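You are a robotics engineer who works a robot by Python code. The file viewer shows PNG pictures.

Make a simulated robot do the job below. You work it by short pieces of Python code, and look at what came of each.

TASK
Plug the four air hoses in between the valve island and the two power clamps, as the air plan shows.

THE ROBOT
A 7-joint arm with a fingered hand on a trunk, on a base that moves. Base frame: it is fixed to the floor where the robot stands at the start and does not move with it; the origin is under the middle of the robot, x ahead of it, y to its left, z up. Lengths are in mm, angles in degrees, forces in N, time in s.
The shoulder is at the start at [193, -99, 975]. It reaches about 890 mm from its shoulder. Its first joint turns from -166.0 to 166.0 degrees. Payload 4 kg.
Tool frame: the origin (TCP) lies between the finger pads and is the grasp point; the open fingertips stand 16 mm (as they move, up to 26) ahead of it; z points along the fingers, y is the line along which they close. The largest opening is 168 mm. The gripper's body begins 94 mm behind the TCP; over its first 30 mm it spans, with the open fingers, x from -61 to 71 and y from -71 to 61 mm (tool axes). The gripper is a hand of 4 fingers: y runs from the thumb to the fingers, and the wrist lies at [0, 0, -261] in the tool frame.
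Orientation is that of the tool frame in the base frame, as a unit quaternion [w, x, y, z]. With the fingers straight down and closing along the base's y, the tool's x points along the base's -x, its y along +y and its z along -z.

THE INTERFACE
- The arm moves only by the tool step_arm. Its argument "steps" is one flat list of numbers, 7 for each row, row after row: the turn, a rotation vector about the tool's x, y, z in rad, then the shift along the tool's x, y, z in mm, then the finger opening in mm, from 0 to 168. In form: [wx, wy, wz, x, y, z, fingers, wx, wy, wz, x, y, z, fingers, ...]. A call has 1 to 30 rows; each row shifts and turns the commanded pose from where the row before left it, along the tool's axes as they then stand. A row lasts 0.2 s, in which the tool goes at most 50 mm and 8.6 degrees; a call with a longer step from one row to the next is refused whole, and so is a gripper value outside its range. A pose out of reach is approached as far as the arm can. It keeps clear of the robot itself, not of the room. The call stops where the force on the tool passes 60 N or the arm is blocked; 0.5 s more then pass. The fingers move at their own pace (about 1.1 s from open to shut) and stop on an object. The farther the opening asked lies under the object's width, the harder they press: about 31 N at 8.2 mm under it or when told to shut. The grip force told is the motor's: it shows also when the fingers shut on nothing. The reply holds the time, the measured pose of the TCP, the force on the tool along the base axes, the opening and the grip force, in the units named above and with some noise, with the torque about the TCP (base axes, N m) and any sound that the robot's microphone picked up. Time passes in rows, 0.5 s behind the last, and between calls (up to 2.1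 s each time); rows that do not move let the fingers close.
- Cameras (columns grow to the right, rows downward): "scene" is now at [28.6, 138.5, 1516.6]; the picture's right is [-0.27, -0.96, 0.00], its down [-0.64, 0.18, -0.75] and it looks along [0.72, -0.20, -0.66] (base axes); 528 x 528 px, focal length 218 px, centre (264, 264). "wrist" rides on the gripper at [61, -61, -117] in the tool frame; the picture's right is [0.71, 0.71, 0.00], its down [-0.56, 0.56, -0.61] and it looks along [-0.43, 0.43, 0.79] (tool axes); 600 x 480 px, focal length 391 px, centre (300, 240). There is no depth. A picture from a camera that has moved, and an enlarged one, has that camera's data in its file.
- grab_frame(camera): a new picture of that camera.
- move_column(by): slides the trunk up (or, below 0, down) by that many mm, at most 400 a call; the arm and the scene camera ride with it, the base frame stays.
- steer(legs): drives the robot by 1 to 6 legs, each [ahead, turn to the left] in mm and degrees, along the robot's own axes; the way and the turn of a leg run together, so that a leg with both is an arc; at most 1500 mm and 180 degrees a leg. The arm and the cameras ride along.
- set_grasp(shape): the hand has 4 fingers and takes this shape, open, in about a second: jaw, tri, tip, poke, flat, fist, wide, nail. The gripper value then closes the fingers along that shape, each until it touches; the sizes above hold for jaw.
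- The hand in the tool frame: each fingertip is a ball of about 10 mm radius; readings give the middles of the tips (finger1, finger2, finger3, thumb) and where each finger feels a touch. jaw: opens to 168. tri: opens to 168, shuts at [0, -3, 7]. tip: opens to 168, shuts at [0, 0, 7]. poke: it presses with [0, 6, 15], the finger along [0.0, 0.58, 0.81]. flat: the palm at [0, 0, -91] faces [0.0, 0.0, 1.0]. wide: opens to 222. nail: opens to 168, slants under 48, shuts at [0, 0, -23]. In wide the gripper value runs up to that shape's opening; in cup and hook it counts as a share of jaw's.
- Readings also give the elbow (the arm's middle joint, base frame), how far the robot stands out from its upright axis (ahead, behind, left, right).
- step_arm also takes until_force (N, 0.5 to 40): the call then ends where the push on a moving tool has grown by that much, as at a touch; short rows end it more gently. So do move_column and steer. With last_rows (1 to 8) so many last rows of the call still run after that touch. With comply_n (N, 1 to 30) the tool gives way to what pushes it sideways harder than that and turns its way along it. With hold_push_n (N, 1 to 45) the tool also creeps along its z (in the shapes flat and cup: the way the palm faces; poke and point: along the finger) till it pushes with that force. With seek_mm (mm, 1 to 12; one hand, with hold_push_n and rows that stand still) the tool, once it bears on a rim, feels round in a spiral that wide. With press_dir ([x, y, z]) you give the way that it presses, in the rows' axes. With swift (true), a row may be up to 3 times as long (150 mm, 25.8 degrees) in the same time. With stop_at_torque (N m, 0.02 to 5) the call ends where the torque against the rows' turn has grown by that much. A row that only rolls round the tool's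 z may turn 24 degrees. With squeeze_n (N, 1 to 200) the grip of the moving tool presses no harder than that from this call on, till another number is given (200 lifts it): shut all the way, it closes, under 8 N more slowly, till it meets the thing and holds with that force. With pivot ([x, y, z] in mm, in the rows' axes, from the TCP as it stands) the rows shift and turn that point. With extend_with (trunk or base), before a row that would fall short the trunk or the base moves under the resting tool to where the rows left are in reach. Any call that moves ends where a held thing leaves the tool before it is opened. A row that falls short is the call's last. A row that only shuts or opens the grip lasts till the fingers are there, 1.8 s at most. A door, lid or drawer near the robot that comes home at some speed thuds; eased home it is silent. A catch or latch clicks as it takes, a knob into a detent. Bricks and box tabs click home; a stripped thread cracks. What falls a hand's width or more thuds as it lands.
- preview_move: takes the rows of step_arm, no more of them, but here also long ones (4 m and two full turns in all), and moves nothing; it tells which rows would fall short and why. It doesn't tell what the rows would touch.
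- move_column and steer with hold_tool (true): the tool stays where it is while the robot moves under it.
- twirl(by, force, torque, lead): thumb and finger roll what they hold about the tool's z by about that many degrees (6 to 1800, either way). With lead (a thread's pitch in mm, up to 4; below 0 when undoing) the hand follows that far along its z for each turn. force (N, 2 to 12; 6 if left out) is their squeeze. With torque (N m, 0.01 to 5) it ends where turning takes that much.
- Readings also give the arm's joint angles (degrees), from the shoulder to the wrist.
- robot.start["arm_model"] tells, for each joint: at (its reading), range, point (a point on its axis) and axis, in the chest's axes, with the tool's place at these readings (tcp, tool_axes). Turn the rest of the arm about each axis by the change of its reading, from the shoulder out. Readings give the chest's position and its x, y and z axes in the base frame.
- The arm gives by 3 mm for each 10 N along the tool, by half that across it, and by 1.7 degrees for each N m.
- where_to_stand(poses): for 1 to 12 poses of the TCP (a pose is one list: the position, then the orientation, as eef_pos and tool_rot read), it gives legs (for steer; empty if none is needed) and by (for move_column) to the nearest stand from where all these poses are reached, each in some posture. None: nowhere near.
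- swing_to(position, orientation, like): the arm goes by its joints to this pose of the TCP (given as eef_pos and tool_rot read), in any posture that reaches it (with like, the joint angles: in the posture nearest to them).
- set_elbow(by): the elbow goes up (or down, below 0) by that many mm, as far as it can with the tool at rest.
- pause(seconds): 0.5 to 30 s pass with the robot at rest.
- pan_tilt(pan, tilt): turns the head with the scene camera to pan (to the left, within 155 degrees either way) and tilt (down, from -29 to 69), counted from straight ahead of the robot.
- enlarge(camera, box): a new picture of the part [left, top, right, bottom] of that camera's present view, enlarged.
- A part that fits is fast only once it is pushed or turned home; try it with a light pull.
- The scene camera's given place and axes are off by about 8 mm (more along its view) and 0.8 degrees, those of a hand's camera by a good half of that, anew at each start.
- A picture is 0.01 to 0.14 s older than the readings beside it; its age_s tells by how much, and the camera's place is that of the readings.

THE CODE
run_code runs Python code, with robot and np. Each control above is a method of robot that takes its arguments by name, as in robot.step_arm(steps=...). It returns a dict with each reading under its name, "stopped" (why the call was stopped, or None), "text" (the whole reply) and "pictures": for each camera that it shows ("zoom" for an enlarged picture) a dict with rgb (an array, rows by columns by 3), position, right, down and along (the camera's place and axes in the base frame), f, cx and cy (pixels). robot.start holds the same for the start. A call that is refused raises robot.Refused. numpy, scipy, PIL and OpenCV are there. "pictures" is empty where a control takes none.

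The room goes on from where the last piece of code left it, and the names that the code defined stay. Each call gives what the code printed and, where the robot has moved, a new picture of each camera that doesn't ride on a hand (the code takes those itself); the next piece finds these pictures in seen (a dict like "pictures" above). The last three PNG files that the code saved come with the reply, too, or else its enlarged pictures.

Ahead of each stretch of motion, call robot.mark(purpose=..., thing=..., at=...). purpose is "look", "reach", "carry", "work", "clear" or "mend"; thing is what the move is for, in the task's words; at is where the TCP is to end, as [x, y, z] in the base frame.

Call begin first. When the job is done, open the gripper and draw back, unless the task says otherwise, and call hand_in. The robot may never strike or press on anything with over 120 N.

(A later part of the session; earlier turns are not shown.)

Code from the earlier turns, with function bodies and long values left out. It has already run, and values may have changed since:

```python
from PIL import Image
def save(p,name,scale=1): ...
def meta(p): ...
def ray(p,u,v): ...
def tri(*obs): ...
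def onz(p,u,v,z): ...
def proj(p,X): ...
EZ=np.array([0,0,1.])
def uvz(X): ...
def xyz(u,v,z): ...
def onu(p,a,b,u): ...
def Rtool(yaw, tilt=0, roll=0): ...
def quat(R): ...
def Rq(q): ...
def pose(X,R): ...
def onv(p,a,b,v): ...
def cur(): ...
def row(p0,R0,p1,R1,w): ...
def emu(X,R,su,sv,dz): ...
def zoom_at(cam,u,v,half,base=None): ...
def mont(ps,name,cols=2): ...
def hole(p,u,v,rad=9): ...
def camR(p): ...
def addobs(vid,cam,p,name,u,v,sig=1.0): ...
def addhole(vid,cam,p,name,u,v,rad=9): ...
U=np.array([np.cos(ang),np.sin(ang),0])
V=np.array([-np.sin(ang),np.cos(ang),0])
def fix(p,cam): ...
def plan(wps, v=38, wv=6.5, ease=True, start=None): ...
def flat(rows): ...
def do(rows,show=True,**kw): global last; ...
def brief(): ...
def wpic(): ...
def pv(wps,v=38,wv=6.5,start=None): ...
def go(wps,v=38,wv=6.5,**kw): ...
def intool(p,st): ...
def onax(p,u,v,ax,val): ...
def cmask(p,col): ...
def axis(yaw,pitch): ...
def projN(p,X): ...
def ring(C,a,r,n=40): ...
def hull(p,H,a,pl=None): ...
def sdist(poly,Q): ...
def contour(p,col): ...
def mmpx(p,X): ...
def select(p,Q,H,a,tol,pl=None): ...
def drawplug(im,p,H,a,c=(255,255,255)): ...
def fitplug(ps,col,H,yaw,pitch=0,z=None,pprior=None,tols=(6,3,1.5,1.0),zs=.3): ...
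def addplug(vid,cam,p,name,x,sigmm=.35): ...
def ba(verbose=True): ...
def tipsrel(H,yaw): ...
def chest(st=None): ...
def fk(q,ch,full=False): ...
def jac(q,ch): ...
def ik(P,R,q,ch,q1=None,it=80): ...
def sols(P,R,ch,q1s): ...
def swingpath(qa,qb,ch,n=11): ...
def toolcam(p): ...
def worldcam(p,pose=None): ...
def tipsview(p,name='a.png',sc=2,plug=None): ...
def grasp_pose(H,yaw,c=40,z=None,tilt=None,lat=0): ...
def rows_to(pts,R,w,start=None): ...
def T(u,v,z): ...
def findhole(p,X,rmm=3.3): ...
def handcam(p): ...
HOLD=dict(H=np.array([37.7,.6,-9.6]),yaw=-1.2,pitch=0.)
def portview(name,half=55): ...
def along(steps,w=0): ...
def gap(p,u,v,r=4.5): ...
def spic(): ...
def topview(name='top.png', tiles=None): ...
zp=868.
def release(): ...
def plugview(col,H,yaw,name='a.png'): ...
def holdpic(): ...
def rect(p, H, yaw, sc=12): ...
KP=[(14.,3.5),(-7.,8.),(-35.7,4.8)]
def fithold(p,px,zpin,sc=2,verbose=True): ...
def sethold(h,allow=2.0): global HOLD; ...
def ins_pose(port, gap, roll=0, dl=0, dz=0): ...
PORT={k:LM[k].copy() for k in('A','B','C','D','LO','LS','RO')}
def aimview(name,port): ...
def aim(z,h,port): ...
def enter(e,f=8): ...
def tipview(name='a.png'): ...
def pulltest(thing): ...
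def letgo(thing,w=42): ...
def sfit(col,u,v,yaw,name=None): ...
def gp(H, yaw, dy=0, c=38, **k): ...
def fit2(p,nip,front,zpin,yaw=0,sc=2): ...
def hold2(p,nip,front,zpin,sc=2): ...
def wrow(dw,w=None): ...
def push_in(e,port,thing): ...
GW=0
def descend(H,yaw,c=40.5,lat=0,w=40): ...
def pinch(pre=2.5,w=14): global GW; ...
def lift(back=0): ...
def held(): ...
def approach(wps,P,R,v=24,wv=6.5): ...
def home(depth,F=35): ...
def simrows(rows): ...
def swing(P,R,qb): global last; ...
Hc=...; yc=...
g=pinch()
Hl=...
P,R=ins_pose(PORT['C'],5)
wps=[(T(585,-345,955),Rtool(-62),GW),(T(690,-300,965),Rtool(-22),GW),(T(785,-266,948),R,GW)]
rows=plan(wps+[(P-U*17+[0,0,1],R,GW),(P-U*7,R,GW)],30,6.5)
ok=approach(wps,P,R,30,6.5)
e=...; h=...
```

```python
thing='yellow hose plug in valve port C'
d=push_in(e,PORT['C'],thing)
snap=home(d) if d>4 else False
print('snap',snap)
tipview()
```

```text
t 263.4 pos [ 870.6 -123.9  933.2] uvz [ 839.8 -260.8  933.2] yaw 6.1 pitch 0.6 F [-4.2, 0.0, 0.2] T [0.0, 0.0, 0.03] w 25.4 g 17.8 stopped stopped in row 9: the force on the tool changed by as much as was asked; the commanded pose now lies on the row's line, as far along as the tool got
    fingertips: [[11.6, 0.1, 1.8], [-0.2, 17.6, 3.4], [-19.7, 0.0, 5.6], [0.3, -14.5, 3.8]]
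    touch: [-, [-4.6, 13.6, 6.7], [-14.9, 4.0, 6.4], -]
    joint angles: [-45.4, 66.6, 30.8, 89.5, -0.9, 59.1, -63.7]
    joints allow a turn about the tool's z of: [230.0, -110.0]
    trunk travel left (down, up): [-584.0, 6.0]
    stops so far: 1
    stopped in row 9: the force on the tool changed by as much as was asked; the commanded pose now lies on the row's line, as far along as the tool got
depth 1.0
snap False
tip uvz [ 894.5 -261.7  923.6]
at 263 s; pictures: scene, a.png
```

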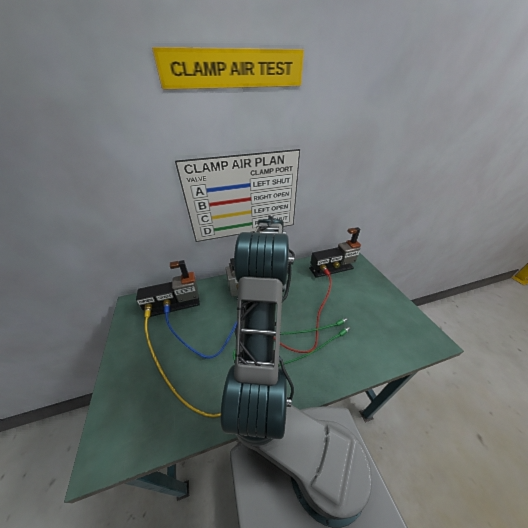

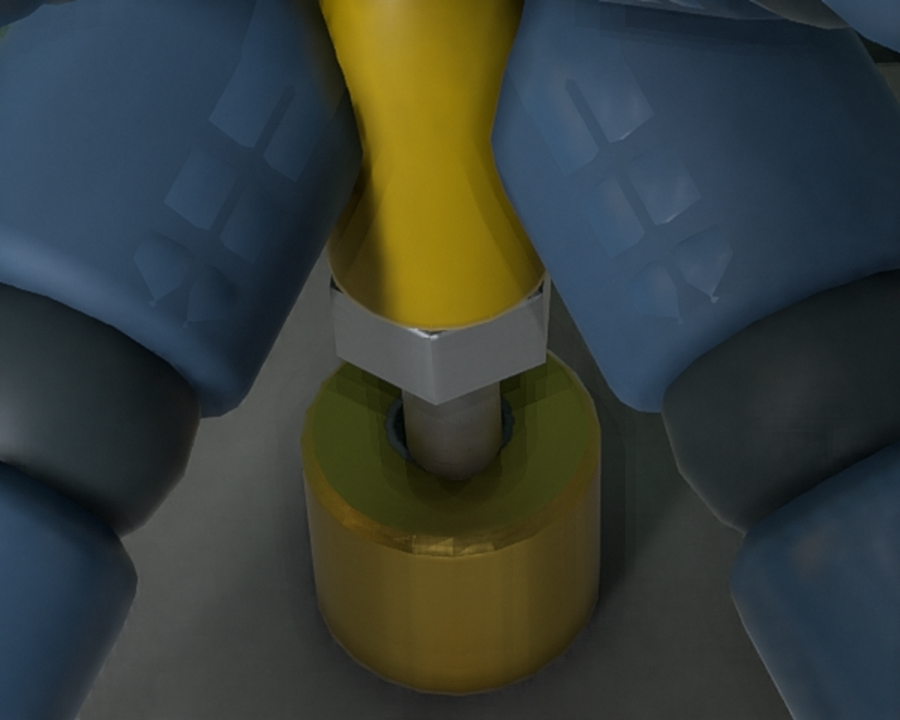

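```python
u0=cur()[0]@U
do([wrow(-EZ*1.0-U*0.6),wrow(-EZ*0.9),wrow(U*1.0)]+[wrow(U*1.6)]*5,until_force=11)
d=cur()[0]@U-u0+0.5;print('depth',d)
snap=home(d) if d>4 else False
print('snap',snap)
tipview()
```

```text
t 265.5 pos [ 880.1 -123.1  930.4] uvz [ 849.3 -261.5  930.4] yaw 5.7 pitch 0.7 F [-6.1, -1.5, 1.7] T [0.03, -0.04, -0.07] w 25.3 g 18.1 stopped None
    fingertips: [[11.6, 0.1, 1.8], [-0.2, 17.6, 3.4], [-19.7, 0.0, 5.6], [0.3, -14.5, 3.8]]
    touch: [-, [-4.5, 13.9, 5.7], [-15.1, 3.7, 5.8], -]
    joint angles: [-44.4, 64.9, 32.2, 87.8, -0.8, 59.6, -62.8]
    joints allow a turn about the tool's z of: [230.0, -110.0]
    trunk travel left (down, up): [-584.0, 6.0]
    stops so far: 1
depth 10.00633216288486
t 268.9 pos [ 888.3 -122.8  930.7] uvz [ 857.5 -262.5  930.7] yaw 5.8 pitch -0.4 F [-33.0, -3.7, 4.1] T [-0.02, 0.13, -0.06] w 24.6 g 18.0 stopped None
    fingertips: [[8.7, -0.4, 0.3], [0.4, 17.5, 4.3], [-18.9, -0.2, 4.8], [-0.1, -11.5, 1.3]]
    touch: [-, [-4.1, 14.2, 6.2], [-15.3, 3.6, 5.8], -]
    joint angles: [-42.2, 61.8, 34.4, 84.4, -0.6, 62.0, -62.1]
    joints allow a turn about the tool's z of: [230.0, -110.0]
    trunk travel left (down, up): [-584.0, 6.0]
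    heard: snap
    stops so far: 1
snap True
tip uvz [ 912.  -263.6  920.2]
at 269 s; pictures: scene, a.png
```

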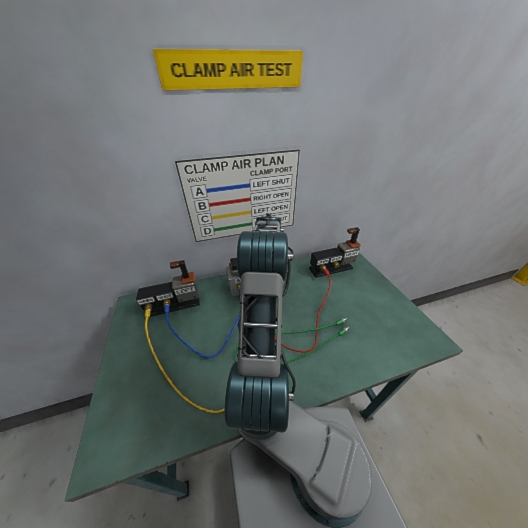

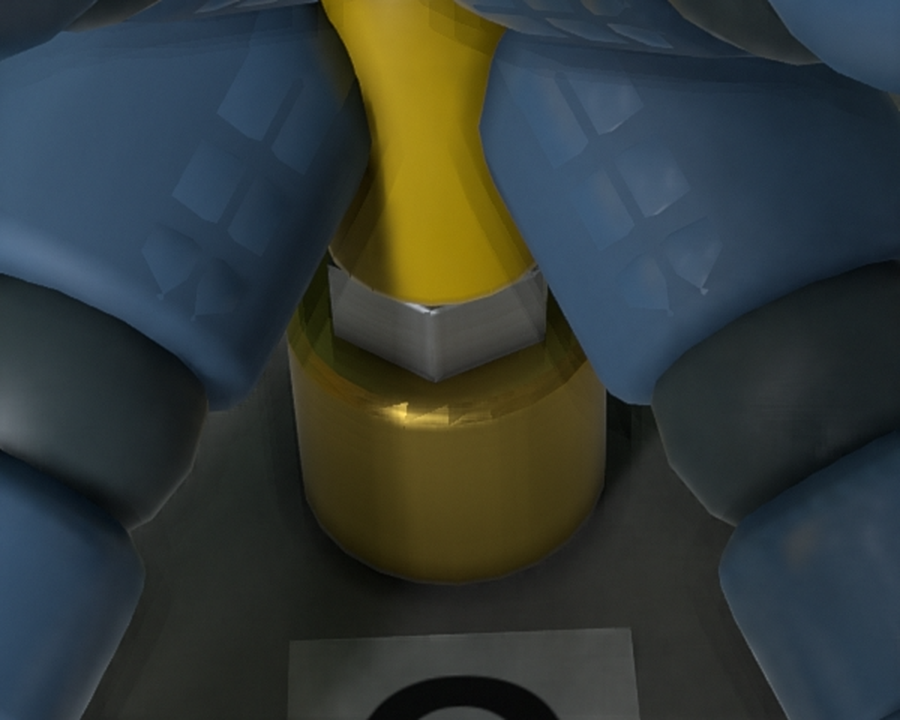

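```python
robot.mark(purpose='work',thing='light pull on '+thing,at=[float(t) for t in cur()[0]])
do([wrow(-U*3)]*4)
held=pulltest(thing);print(held)
tipview()
```

```text
t 270.1 pos [ 887.7 -121.4  931.3] uvz [ 857.1 -261.   931.3] yaw 6.0 pitch 0.5 F [-8.8, -2.2, -0.3] T [-0.01, 0.06, -0.09] w 24.0 g 18.1 stopped None
    fingertips: [[8.7, -0.4, 0.3], [-0.3, 16.5, 5.0], [-19.5, 0.4, 5.1], [-0.1, -11.5, 1.3]]
    touch: [-, [-4.7, 14.0, 7.1], [-15.3, 4.5, 6.0], -]
    joint angles: [-43.2, 63.2, 33.0, 86.4, -0.8, 60.2, -62.5]
    joints allow a turn about the tool's z of: [230.0, -110.0]
    trunk travel left (down, up): [-584.0, 6.0]
    stops so far: 1
t 271.3 pos [ 886.  -122.4  932.1] uvz [ 855.3 -261.7  932.1] yaw 6.1 pitch 1.3 F [5.8, 0.6, -0.5] T [0.02, -0.05, -0.03] w 24.1 g 18.3 stopped None
    mean force: [5.62, 0.04, -0.36]
    fingertips: [[8.7, -0.4, 0.3], [0.3, 17.9, 4.9], [-19.3, 0.3, 6.2], [-0.3, -10.7, 1.2]]
    touch: [-, [-4.3, 13.7, 7.6], [-15.7, 4.0, 7.2], -]
    joint angles: [-43.8, 64.1, 32.0, 87.7, -1.1, 59.0, -62.9]
    joints allow a turn about the tool's z of: [230.0, -110.0]
    trunk travel left (down, up): [-584.0, 6.0]
    stops so far: 1
pull 5.8 N, moved -1.8 mm
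True
tip uvz [ 910.1 -262.7  923.2]
at 271 s; pictures: scene, a.png
```

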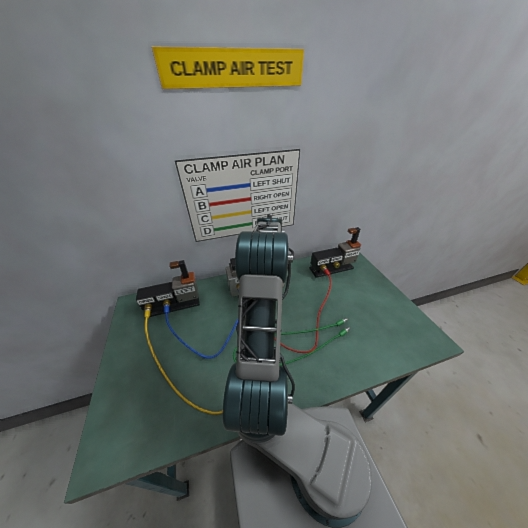

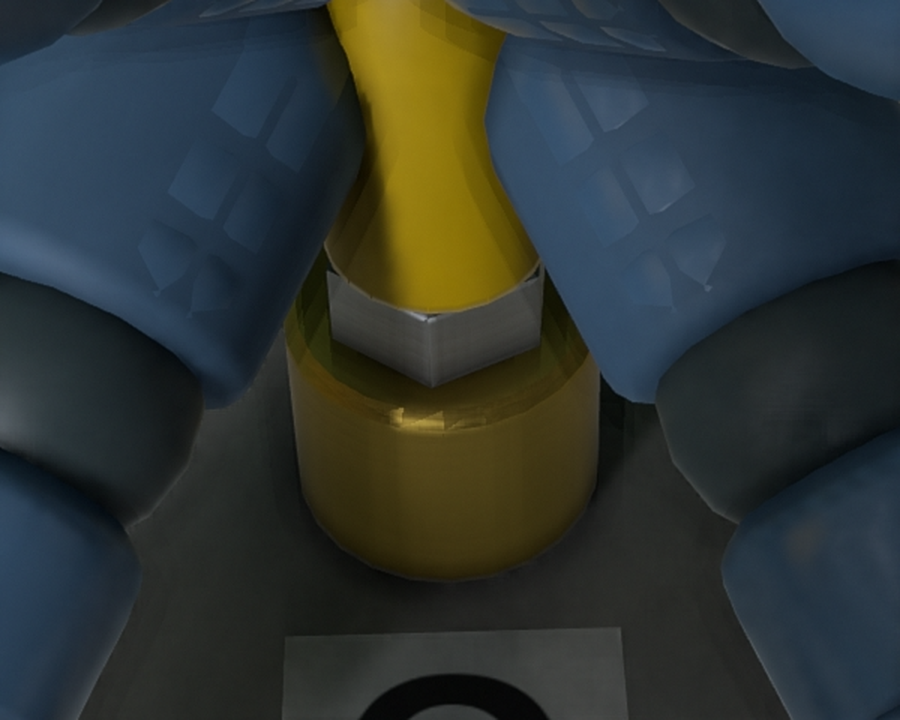

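```python
letgo(thing,40)
Hg1,yg1=sfit('g',666.7,-493.2,-70.5,'a.png')
Hg2,yg2=sfit('g',629.9,-478.6,-62.4,'b.png')
mont([np.array(Image.open('a.png')),np.array(Image.open('b.png'))],'a.png')
save(wpic(),'b.png')
topview()
```

```text
t 274.1 pos [ 871.6 -123.1  962.5] uvz [ 840.9 -260.1  962.5] yaw 6.2 pitch 0.6 F [0.4, -0.4, -0.4] T [0.01, 0.0, 0.04] w 39.6 g 0.1 stopped None
    fingertips: [[30.3, 0.4, 7.2], [0.2, 30.0, 6.6], [-29.5, -0.1, 7.0], [-0.1, -29.7, 7.2]]
    joint angles: [-43.8, 64.7, 27.1, 88.8, -1.1, 63.3, -63.4]
    joints allow a turn about the tool's z of: [230.0, -110.0]
    trunk travel left (down, up): [-584.0, 6.0]
    stops so far: 1
g [ 736.4 -381.4  868.   -70.7   -0. ] 15.0 [222] [ 666.4 -493.7  868. ]
g [ 697.5 -373.5  868.   -63.3   -0. ] 14.7 [211] [ 629.2 -479.7  868. ]
at 274 s; pictures: scene, a.png, b.png, top.png
```

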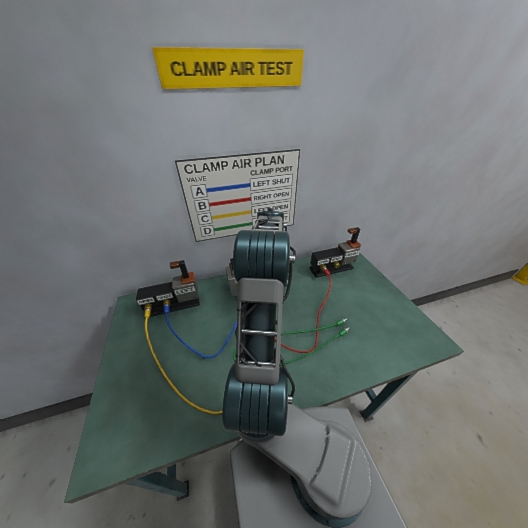

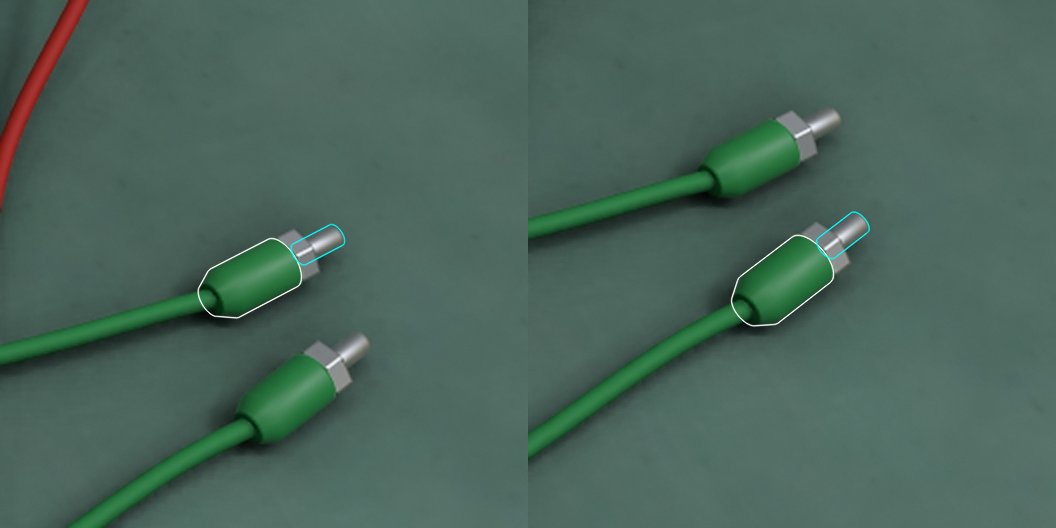

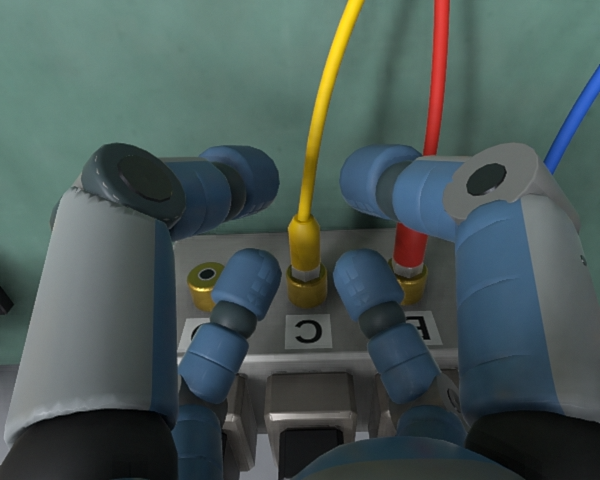

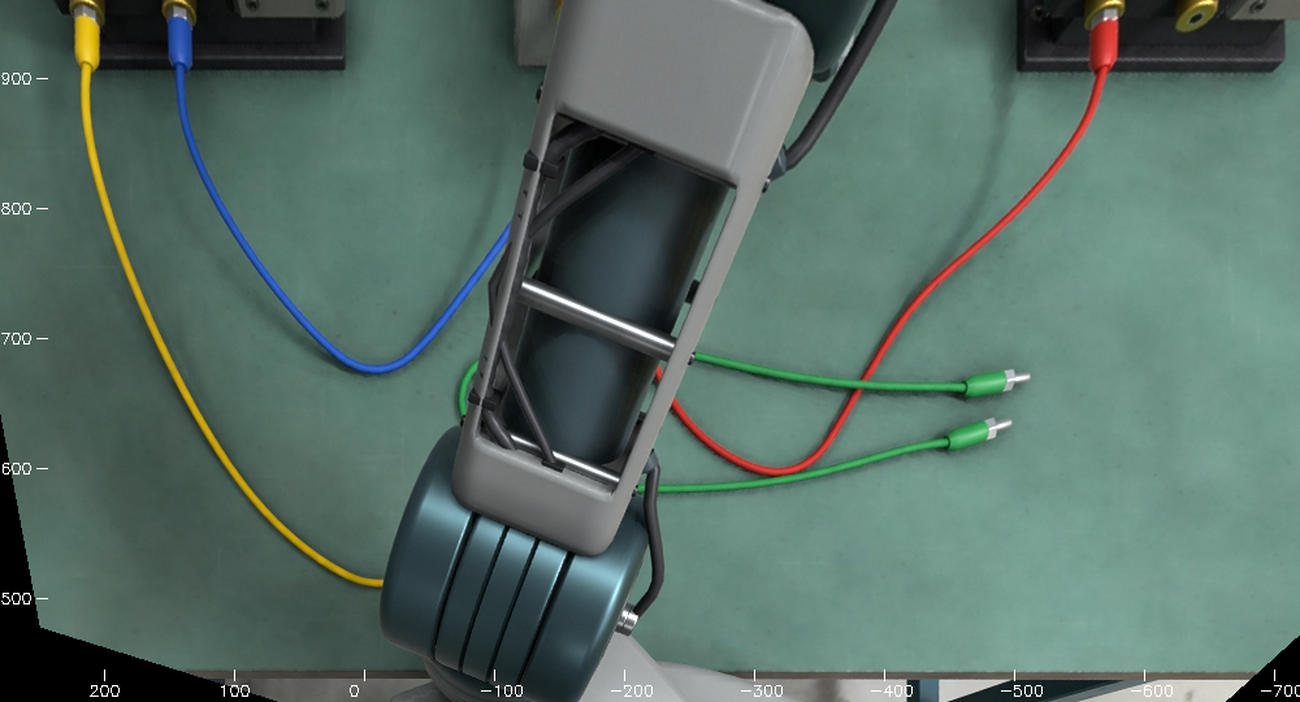

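```python
Pg,Rg=grasp_pose(Hg1,yg1,c=40.5,z=900,lat=2.2)
wps=[(T(795,-285,968),Rtool(-5),36),(T(720,-385,952),Rtool(-45),36),(Pg+[0,0,17]+U*6+V*8,Rg,36),(Pg,Rg,36)]
rows=plan(wps,34,7);print(len(rows))
for q,e_,s in simrows(rows)[::3]: print(q,np.round(e_,1))
robot.mark(purpose='reach',thing='first plug of the green hose',at=[float(x) for x in Pg-[0,0,29]])
go(wps,34,7)
Hc,yc=plugview('g',Hg1,yg1,'b.png')
```

```text
14
[-44.4  66.7  25.5  90.9  -0.9  62.9 -62.3] 0.0
[-45.   76.3  19.9  98.8  -0.3  61.  -53.3] 0.0
[-42.2  82.2  19.7 101.1  -0.3  59.  -42.1] 0.0
[-38.6  87.6  20.4 102.8  -0.4  56.6 -31.2] 0.0
[-35.   91.8  23.8 104.1  -0.4  51.9 -23.1] 0.0
t 277.4 pos [ 725.  -344.3  905.8] uvz [ 661.  -455.2  905.8] yaw -70.3 pitch 0.1 F [0.2, 1.3, -0.8] T [0.01, -0.02, 0.0] w 35.6 g 0.1 stopped None
    fingertips: [[27.4, 0.8, 6.5], [-0.2, 27.1, 5.8], [-27.4, -0.7, 6.5], [0.3, -28.1, 6.7]]
    joint angles: [-33.1, 90.6, 24.1, 105.4, -0.4, 50.3, -24.0]
    joints allow a turn about the tool's z of: [190.0, -150.0]
    trunk travel left (down, up): [-584.0, 6.0]
    stops so far: 1
plug [ 736.1 -384.1  864.1  -71.     0.1] 44.7 [347] moved [-0.4 -2.7 -3.9]
at 277 s; pictures: scene, b.png
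```

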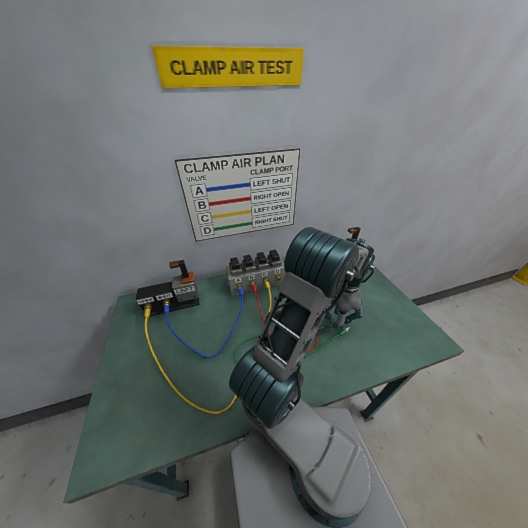

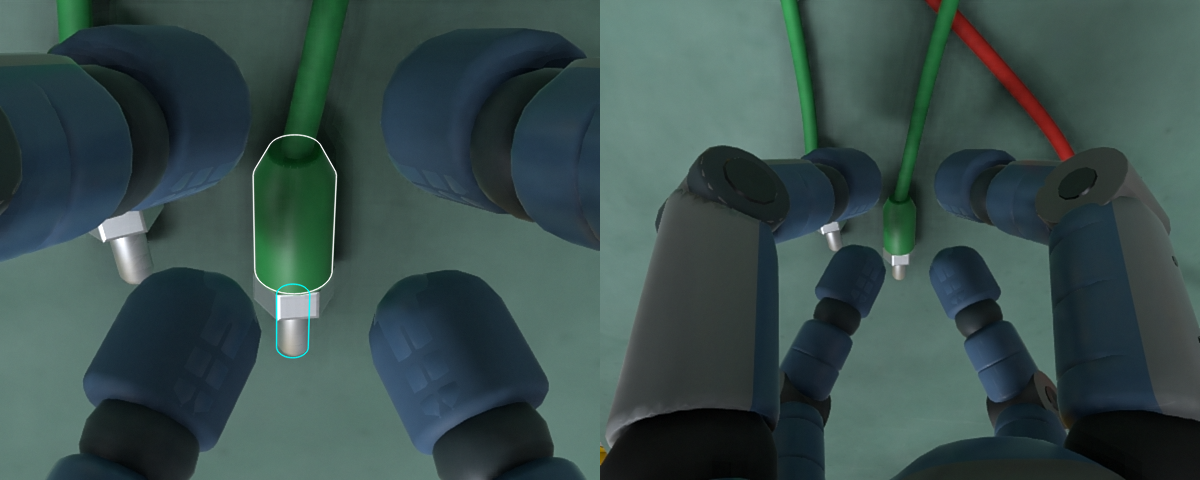

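```python
W=wpic();o=worldcam(W)['position'];dd=Hc-o;Hc=o+dd*(zp-o[2])/dd[2];print(Hc,Hc-Hg1)
descend(Hc,yc,lat=2.0,w=36)
print(cur()[0][2])
save(wpic(),'a.png')
if cur()[0][2]<880:
    g=pinch();print('g',g)
    if g>=17:
        robot.mark(purpose='carry',thing='first plug of the green hose to valve port D',at=[float(x) for x in PORT['D']-U*60])
        Hl=lift(0)
```

```text
[ 735. -381.  868.] [-1.5  0.4  0. ]
t 280.5 pos [ 723.7 -341.9  877.8] uvz [ 660.1 -452.6  877.8] yaw -71.4 pitch -0.1 F [-0.1, -0.1, 1.0] T [0.01, -0.03, 0.0] w 36.1 g 0.1 stopped stopped in row 12: the force on the tool changed by as much as was asked; the commanded pose now lies on the row's line, as far along as the tool got
    fingertips: [[27.4, 0.8, 6.5], [-0.2, 27.1, 5.8], [-28.1, 0.1, 6.5], [0.3, -28.1, 6.7]]
    touch: [[28.0, 3.1, 17.6], -, -, -]
    joint angles: [-33.1, 90.2, 27.7, 106.8, 0.1, 45.7, -23.0]
    joints allow a turn about the tool's z of: [190.0, -150.0]
    trunk travel left (down, up): [-582.0, 8.0]
    stops so far: 1
    stopped in row 12: the force on the tool changed by as much as was asked; the commanded pose now lies on the row's line, as far along as the tool got
f1 rearL s 59.4 lat 22.1 dz 3.3
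f2 frontL s 21.3 lat 21.0 dz 3.9
f3 frontR s 20.9 lat -17.9 dz 3.3
th rearR s 60.9 lat -17.5 dz 3.2
877.8
t 282.7 pos [ 725.1 -341.4  875.9] uvz [ 661.6 -452.4  875.9] yaw -71.5 pitch 0.1 F [-0.3, -0.8, 3.8] T [-0.1, 0.02, -0.02] w 29.7 g 18.0 stopped None
    mean force: [-0.14, -0.25, 3.43]
    fingertips: [[12.7, -0.6, 1.4], [0.8, 18.9, 4.6], [-21.1, -0.3, 4.7], [0.5, -14.5, 1.6]]
    touch: [-, [-4.3, 15.0, 4.2], [-16.9, 3.9, 6.0], -]
    joint angles: [-33.2, 90.2, 27.9, 106.9, 0.4, 45.2, -23.0]
    joints allow a turn about the tool's z of: [190.0, -150.0]
    trunk travel left (down, up): [-582.0, 8.0]
    stops so far: 1
g 18.0
t 284.4 pos [ 726.  -342.4  919. ] uvz [ 662.3 -453.5  919. ] yaw -71.4 pitch -0.2 F [-0.1, 0.8, -0.6] T [0.03, 0.02, 0.01] w 28.2 g 18.2 stopped None
    fingertips: [[11.6, -0.2, 3.1], [0.0, 17.9, 3.6], [-21.1, -0.3, 4.7], [0.5, -14.5, 1.6]]
    touch: [-, [-4.6, 14.5, 3.8], [-16.4, 4.2, 5.2], -]
    joint angles: [-32.0, 89.2, 22.3, 105.4, 0.1, 52.5, -23.1]
    joints allow a turn about the tool's z of: [190.0, -150.0]
    trunk travel left (down, up): [-582.0, 8.0]
    stops so far: 1
at 284 s; pictures: scene, a.png, b.png
```

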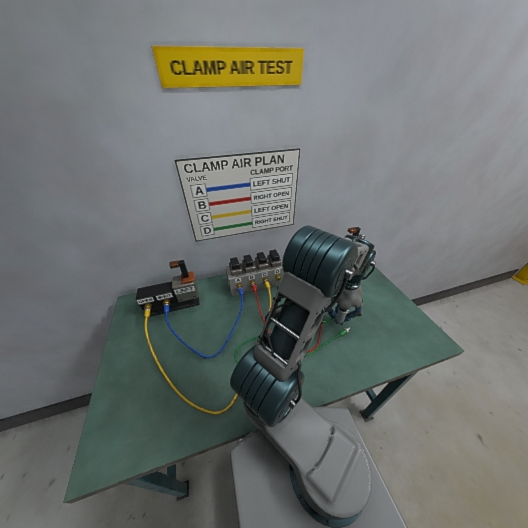

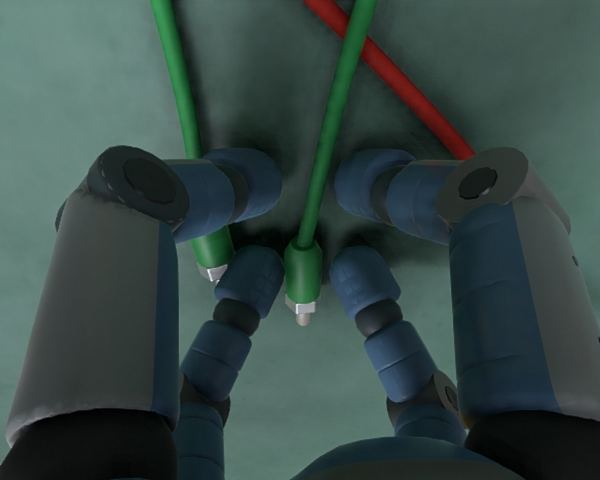

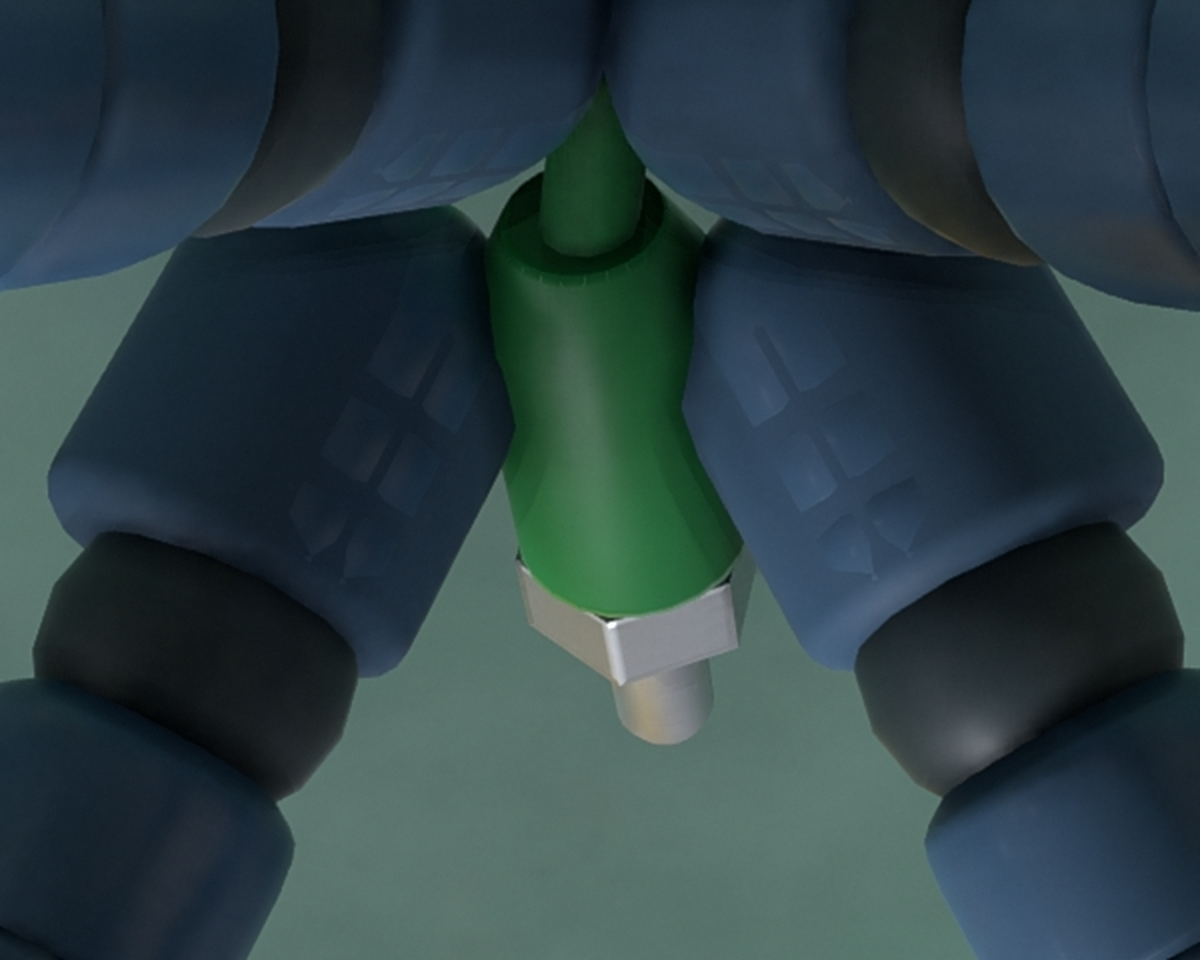

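```python
for zpin in(-7.5,-8.3,-9.5):
    h=fithold(Hl,[(668,744),(632,616),(585,277)],zpin)
h=fithold(Hl,[(668,744),(632,616),(585,277)],-8.3)
h2=hold2(Hl,(668,744),(632,616),-8.3)
im=Hl['rgb'].copy();drawplug(im,handcam(Hl),h['H'],axis(h['yaw'],h['pitch']));save({'rgb':im},'a.png',2)
sethold(h,2.0)
P,R=ins_pose(PORT['D'],5)
print(uvz(P),HOLD)
wps=[(T(690,-415,948),Rtool(-55),GW),(T(735,-355,955),Rtool(-22),GW),(T(788,-322,944),R,GW)]
rows=plan(wps+[(P-U*17+[0,0,1],R,GW),(P-U*7,R,GW)],28,6.5);print(len(rows),robot.preview_move(steps=flat(rows))['text'])
```

```text
H [ 42.    2.7 -10.1] yaw 7.2 pitch -5.2 tip [ 56.8   4.6 -11.5] res [-1.4 -0.2  2.2  0.4 -0.8 -0.2]
H [ 42.8   2.8 -10.8] yaw 7.2 pitch -4.9 tip [ 57.6   4.6 -12.1] res [-1.4 -0.   2.2  0.1 -0.8 -0.1]
H [ 44.    2.8 -11.9] yaw 7.2 pitch -4.5 tip [ 58.8   4.7 -13.1] res [-1.4  0.2  2.1 -0.3 -0.8  0.1]
H [ 42.8   2.8 -10.8] yaw 7.2 pitch -4.9 tip [ 57.6   4.6 -12.1] res [-1.4 -0.   2.2  0.1 -0.8 -0.1]
H [ 43.7   2.7 -11.3] yaw 8.5 pitch -6.0 tip [ 58.5   4.9 -12.8]
[ 829.5 -313.9  928.7] {'H': array([ 42.8,   2.8, -10.8]), 'tip': array([ 57.6,   4.6, -12.1]), 'yaw': np.float64(7.187509244630218), 'pitch': np.float64(-4.903603803784373)}
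15 every row is in reach
fingertips at the last pose, as now bent (base frame): [[852.0, -171.0, 927.0], [873.0, -166.0, 926.0], [876.0, -193.0, 925.0], [851.0, -190.0, 926.0]]
at 284 s; pictures: scene, a.png
```

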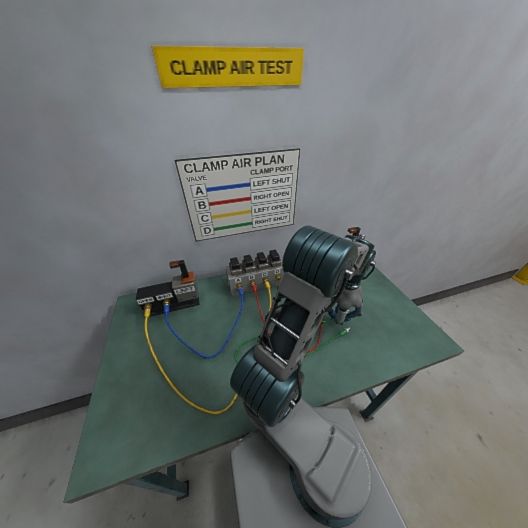

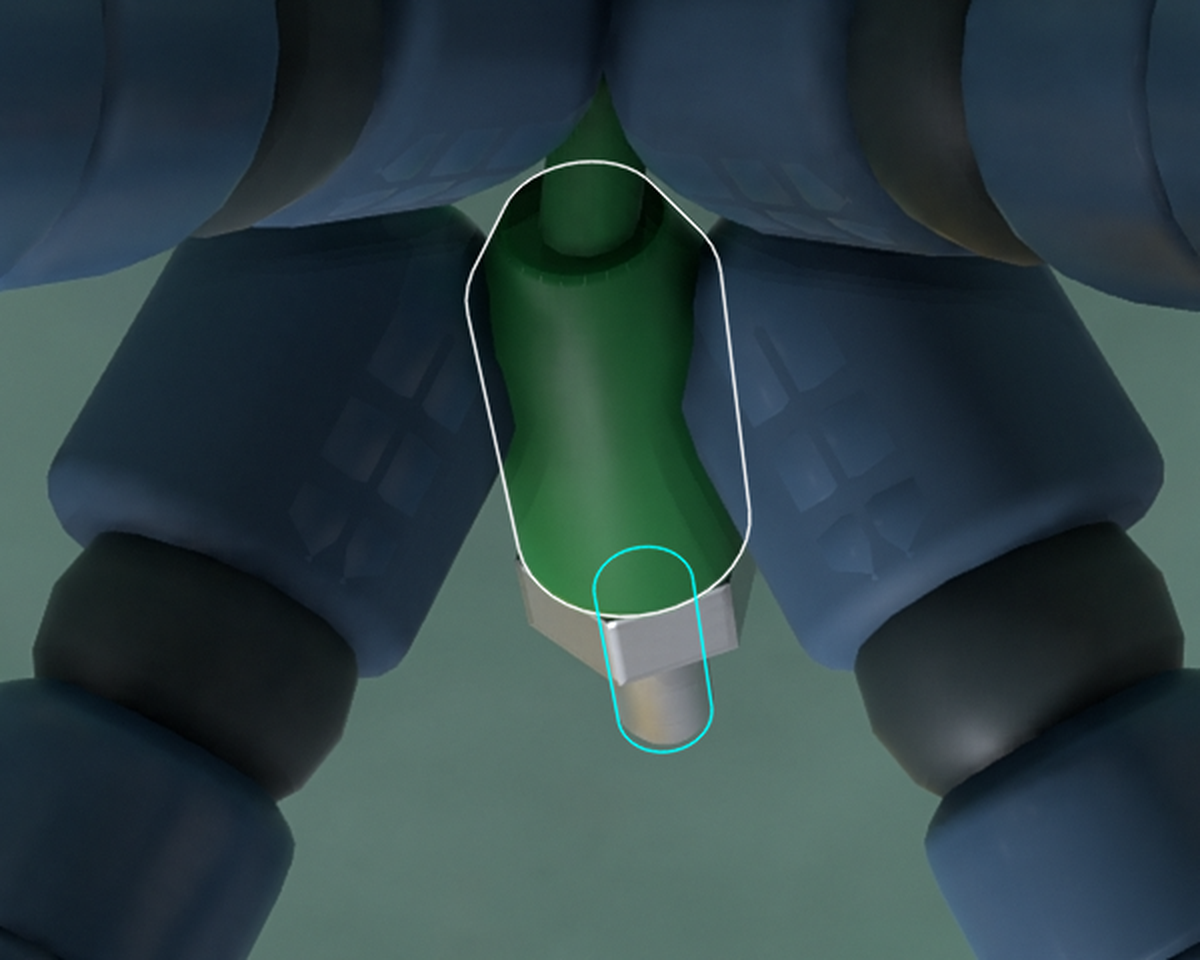

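```python
robot.mark(purpose='carry',thing='first plug of the green hose to valve port D',at=[float(x) for x in P])
ok=approach(wps,P,R,28,6.5);print(ok)
if ok:
    W,Za,h=aimview('a.png',PORT['D']);e=aim(Za,h,PORT['D']);Hl2=holdpic();save(Hl2,'b.png',2)
else: save(holdpic(),'a.png',2)
```

```text
t 288.8 pos [ 865.3 -178.2  929.3] uvz [ 826.  -313.5  929.3] yaw 1.9 pitch 4.8 F [-0.5, 0.0, 0.4] T [0.02, 0.02, 0.02] w 25.8 g 17.7 stopped None
    fingertips: [[11.6, -0.2, 3.1], [0.0, 17.9, 3.6], [-20.5, -0.1, 6.1], [-0.4, -13.7, 3.0]]
    touch: [-, [-5.1, 14.4, 3.9], [-16.3, 3.6, 5.7], -]
    joint angles: [-40.3, 69.5, 26.8, 96.3, -4.0, 52.7, -65.0]
    joints allow a turn about the tool's z of: [230.0, -110.0]
    trunk travel left (down, up): [-582.0, 8.0]
    stops so far: 1
True
hole-port [-0.1 -1.1  0. ] hole-tip (u,v,z) [ 8.5 -1.4 -0.5]
at 289 s; pictures: scene, a.png, b.png
```

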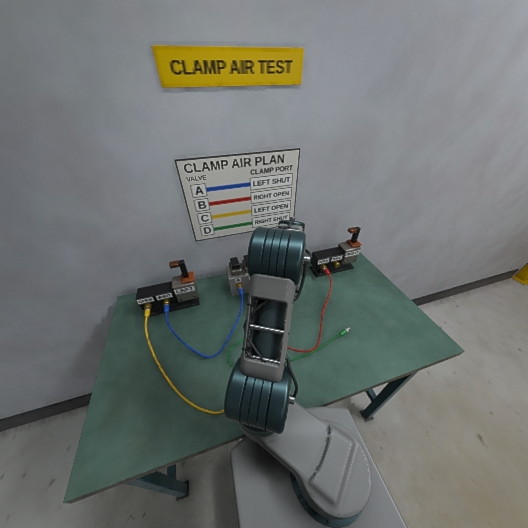

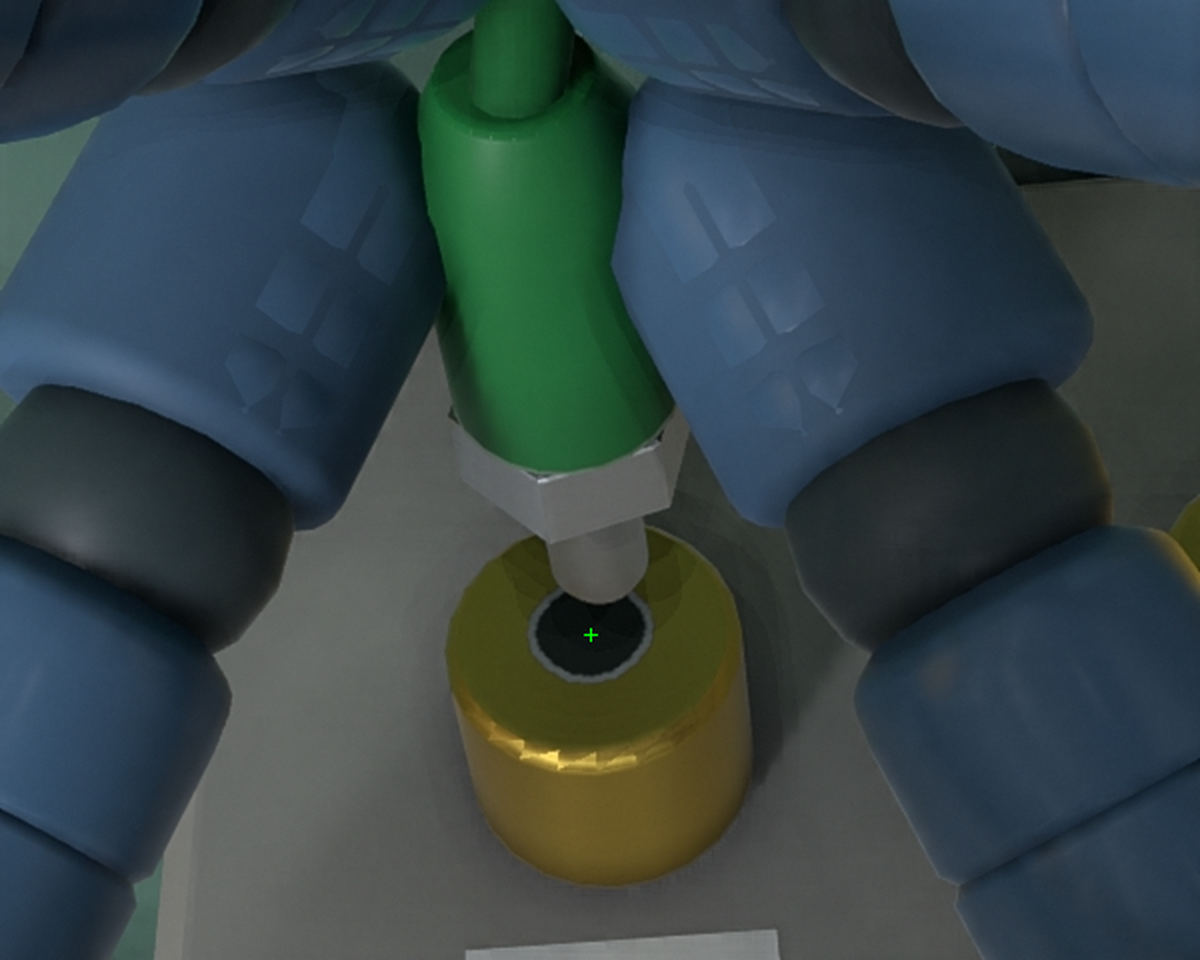

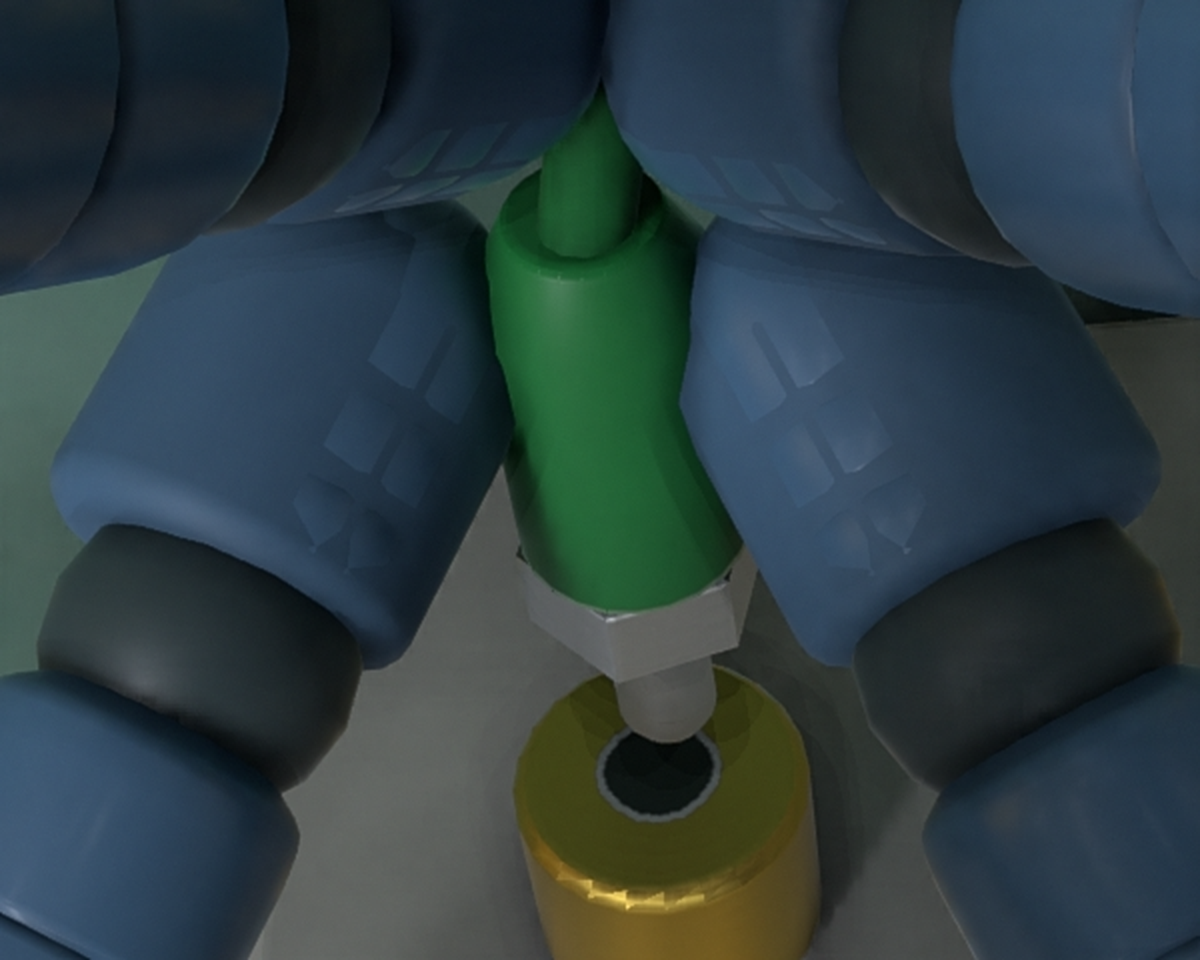

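```python
thing='green hose plug in valve port D'
e=e+np.array([0,-0.15,0])
d=push_in(e,PORT['D'],thing)
snap=home(d) if d>4 else False
print('snap',snap)
tipview()
```

```text
t 291.4 pos [ 884.7 -176.1  928.1] uvz [ 845.4 -314.5  928.1] yaw 1.9 pitch 4.6 F [-4.3, 0.1, -0.2] T [-0.03, 0.04, 0.03] w 25.9 g 18.0 stopped None
    fingertips: [[11.6, -0.2, 3.1], [0.0, 17.9, 3.6], [-20.5, -0.1, 6.1], [-0.4, -13.7, 3.0]]
    touch: [-, [-4.7, 14.3, 3.6], [-16.8, 3.9, 6.4], -]
    joint angles: [-38.4, 66.2, 29.4, 92.4, -3.9, 53.9, -63.8]
    joints allow a turn about the tool's z of: [230.0, -110.0]
    trunk travel left (down, up): [-582.0, 8.0]
    stops so far: 1
depth 11.0
t 294.8 pos [ 893.2 -174.6  928.1] uvz [ 854.1 -314.4  928.1] yaw 1.3 pitch 3.5 F [-33.7, -2.5, 1.2] T [0.0, 0.08, -0.07] w 25.6 g 17.9 stopped None
    fingertips: [[11.6, -0.2, 3.1], [-0.5, 17.1, 4.4], [-20.5, -0.1, 6.1], [-0.4, -13.7, 3.0]]
    touch: [-, [-5.5, 13.7, 4.5], [-15.5, 5.0, 5.6], -]
    joint angles: [-36.4, 62.8, 31.9, 88.8, -3.5, 56.5, -62.0]
    joints allow a turn about the tool's z of: [230.0, -110.0]
    trunk travel left (down, up): [-582.0, 8.0]
    heard: snap
    stops so far: 1
snap True
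tip uvz [ 912.4 -317.6  919.6]
at 295 s; pictures: scene, a.png
```

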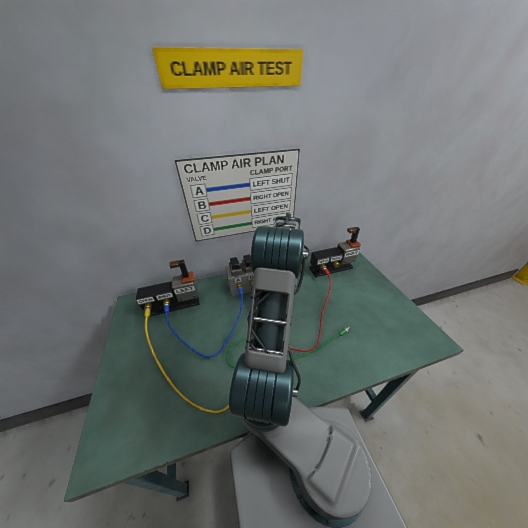

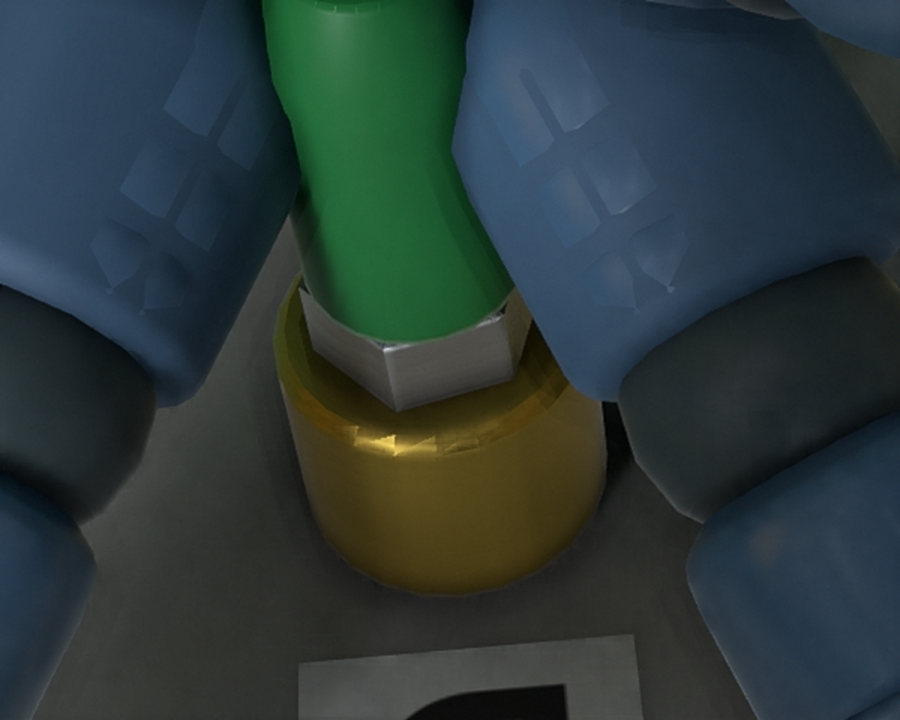

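```python
robot.mark(purpose='work',thing='light pull on '+thing,at=[float(t) for t in cur()[0]])
do([wrow(-U*3.3)]*4)
held=pulltest(thing);print(held)
tipview()
if held:
    letgo(thing,40)
    Hg2,yg2=sfit('g',627,-479,-63.3,'b.png')
    topview()
```

```text
t 296.0 pos [ 892.  -174.5  927.6] uvz [ 852.9 -314.1  927.6] yaw 1.6 pitch 4.5 F [-7.7, -0.3, 0.6] T [0.01, -0.03, -0.02] w 25.6 g 18.2 stopped None
    fingertips: [[11.6, -0.2, 3.1], [-0.3, 18.4, 3.8], [-20.5, -0.1, 6.1], [-0.4, -13.7, 3.0]]
    touch: [-, [-5.2, 13.4, 3.9], [-16.3, 4.0, 5.6], -]
    joint angles: [-37.2, 64.3, 30.5, 90.9, -3.9, 54.5, -62.8]
    joints allow a turn about the tool's z of: [230.0, -110.0]
    trunk travel left (down, up): [-582.0, 8.0]
    stops so far: 1
t 297.2 pos [ 891.1 -176.1  928. ] uvz [ 851.8 -315.6  928. ] yaw 2.1 pitch 5.1 F [4.4, 2.9, -0.8] T [0.01, -0.05, 0.03] w 25.3 g 17.8 stopped None
    mean force: [2.94, 1.62, -0.81]
    fingertips: [[11.6, -0.2, 3.1], [-0.3, 18.4, 3.8], [-21.9, -0.5, 5.8], [-0.4, -13.7, 3.0]]
    touch: [-, [-5.0, 13.6, 4.4], [-17.6, 3.5, 6.0], -]
    joint angles: [-37.6, 65.0, 29.8, 91.9, -4.0, 53.7, -63.3]
    joints allow a turn about the tool's z of: [230.0, -110.0]
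    trunk travel left (down, up): [-582.0, 8.0]
    stops so far: 1
pull 4.8 N, moved -1.1 mm
True
tip uvz [ 910.3 -318.   921.1]
t 299.4 pos [ 876.8 -178.2  959.8] uvz [ 837.3 -315.4  959.8] yaw 2.0 pitch 4.7 F [0.1, 0.0, -0.1] T [0.0, 0.02, 0.02] w 40.1 g 0.0 stopped None
    fingertips: [[29.4, 0.2, 6.9], [0.0, 29.3, 6.9], [-30.5, -0.1, 7.2], [-0.2, -30.2, 6.8]]
    joint angles: [-37.5, 65.8, 24.7, 93.0, -4.4, 58.1, -63.8]
    joints allow a turn about the tool's z of: [230.0, -110.0]
    trunk travel left (down, up): [-582.0, 8.0]
    stops so far: 1
g [ 695.4 -374.1  868.   -63.4   -0. ] 15.4 [211] [ 627.1 -479.9  868. ]
at 299 s; pictures: scene, a.png, b.png, top.png
```

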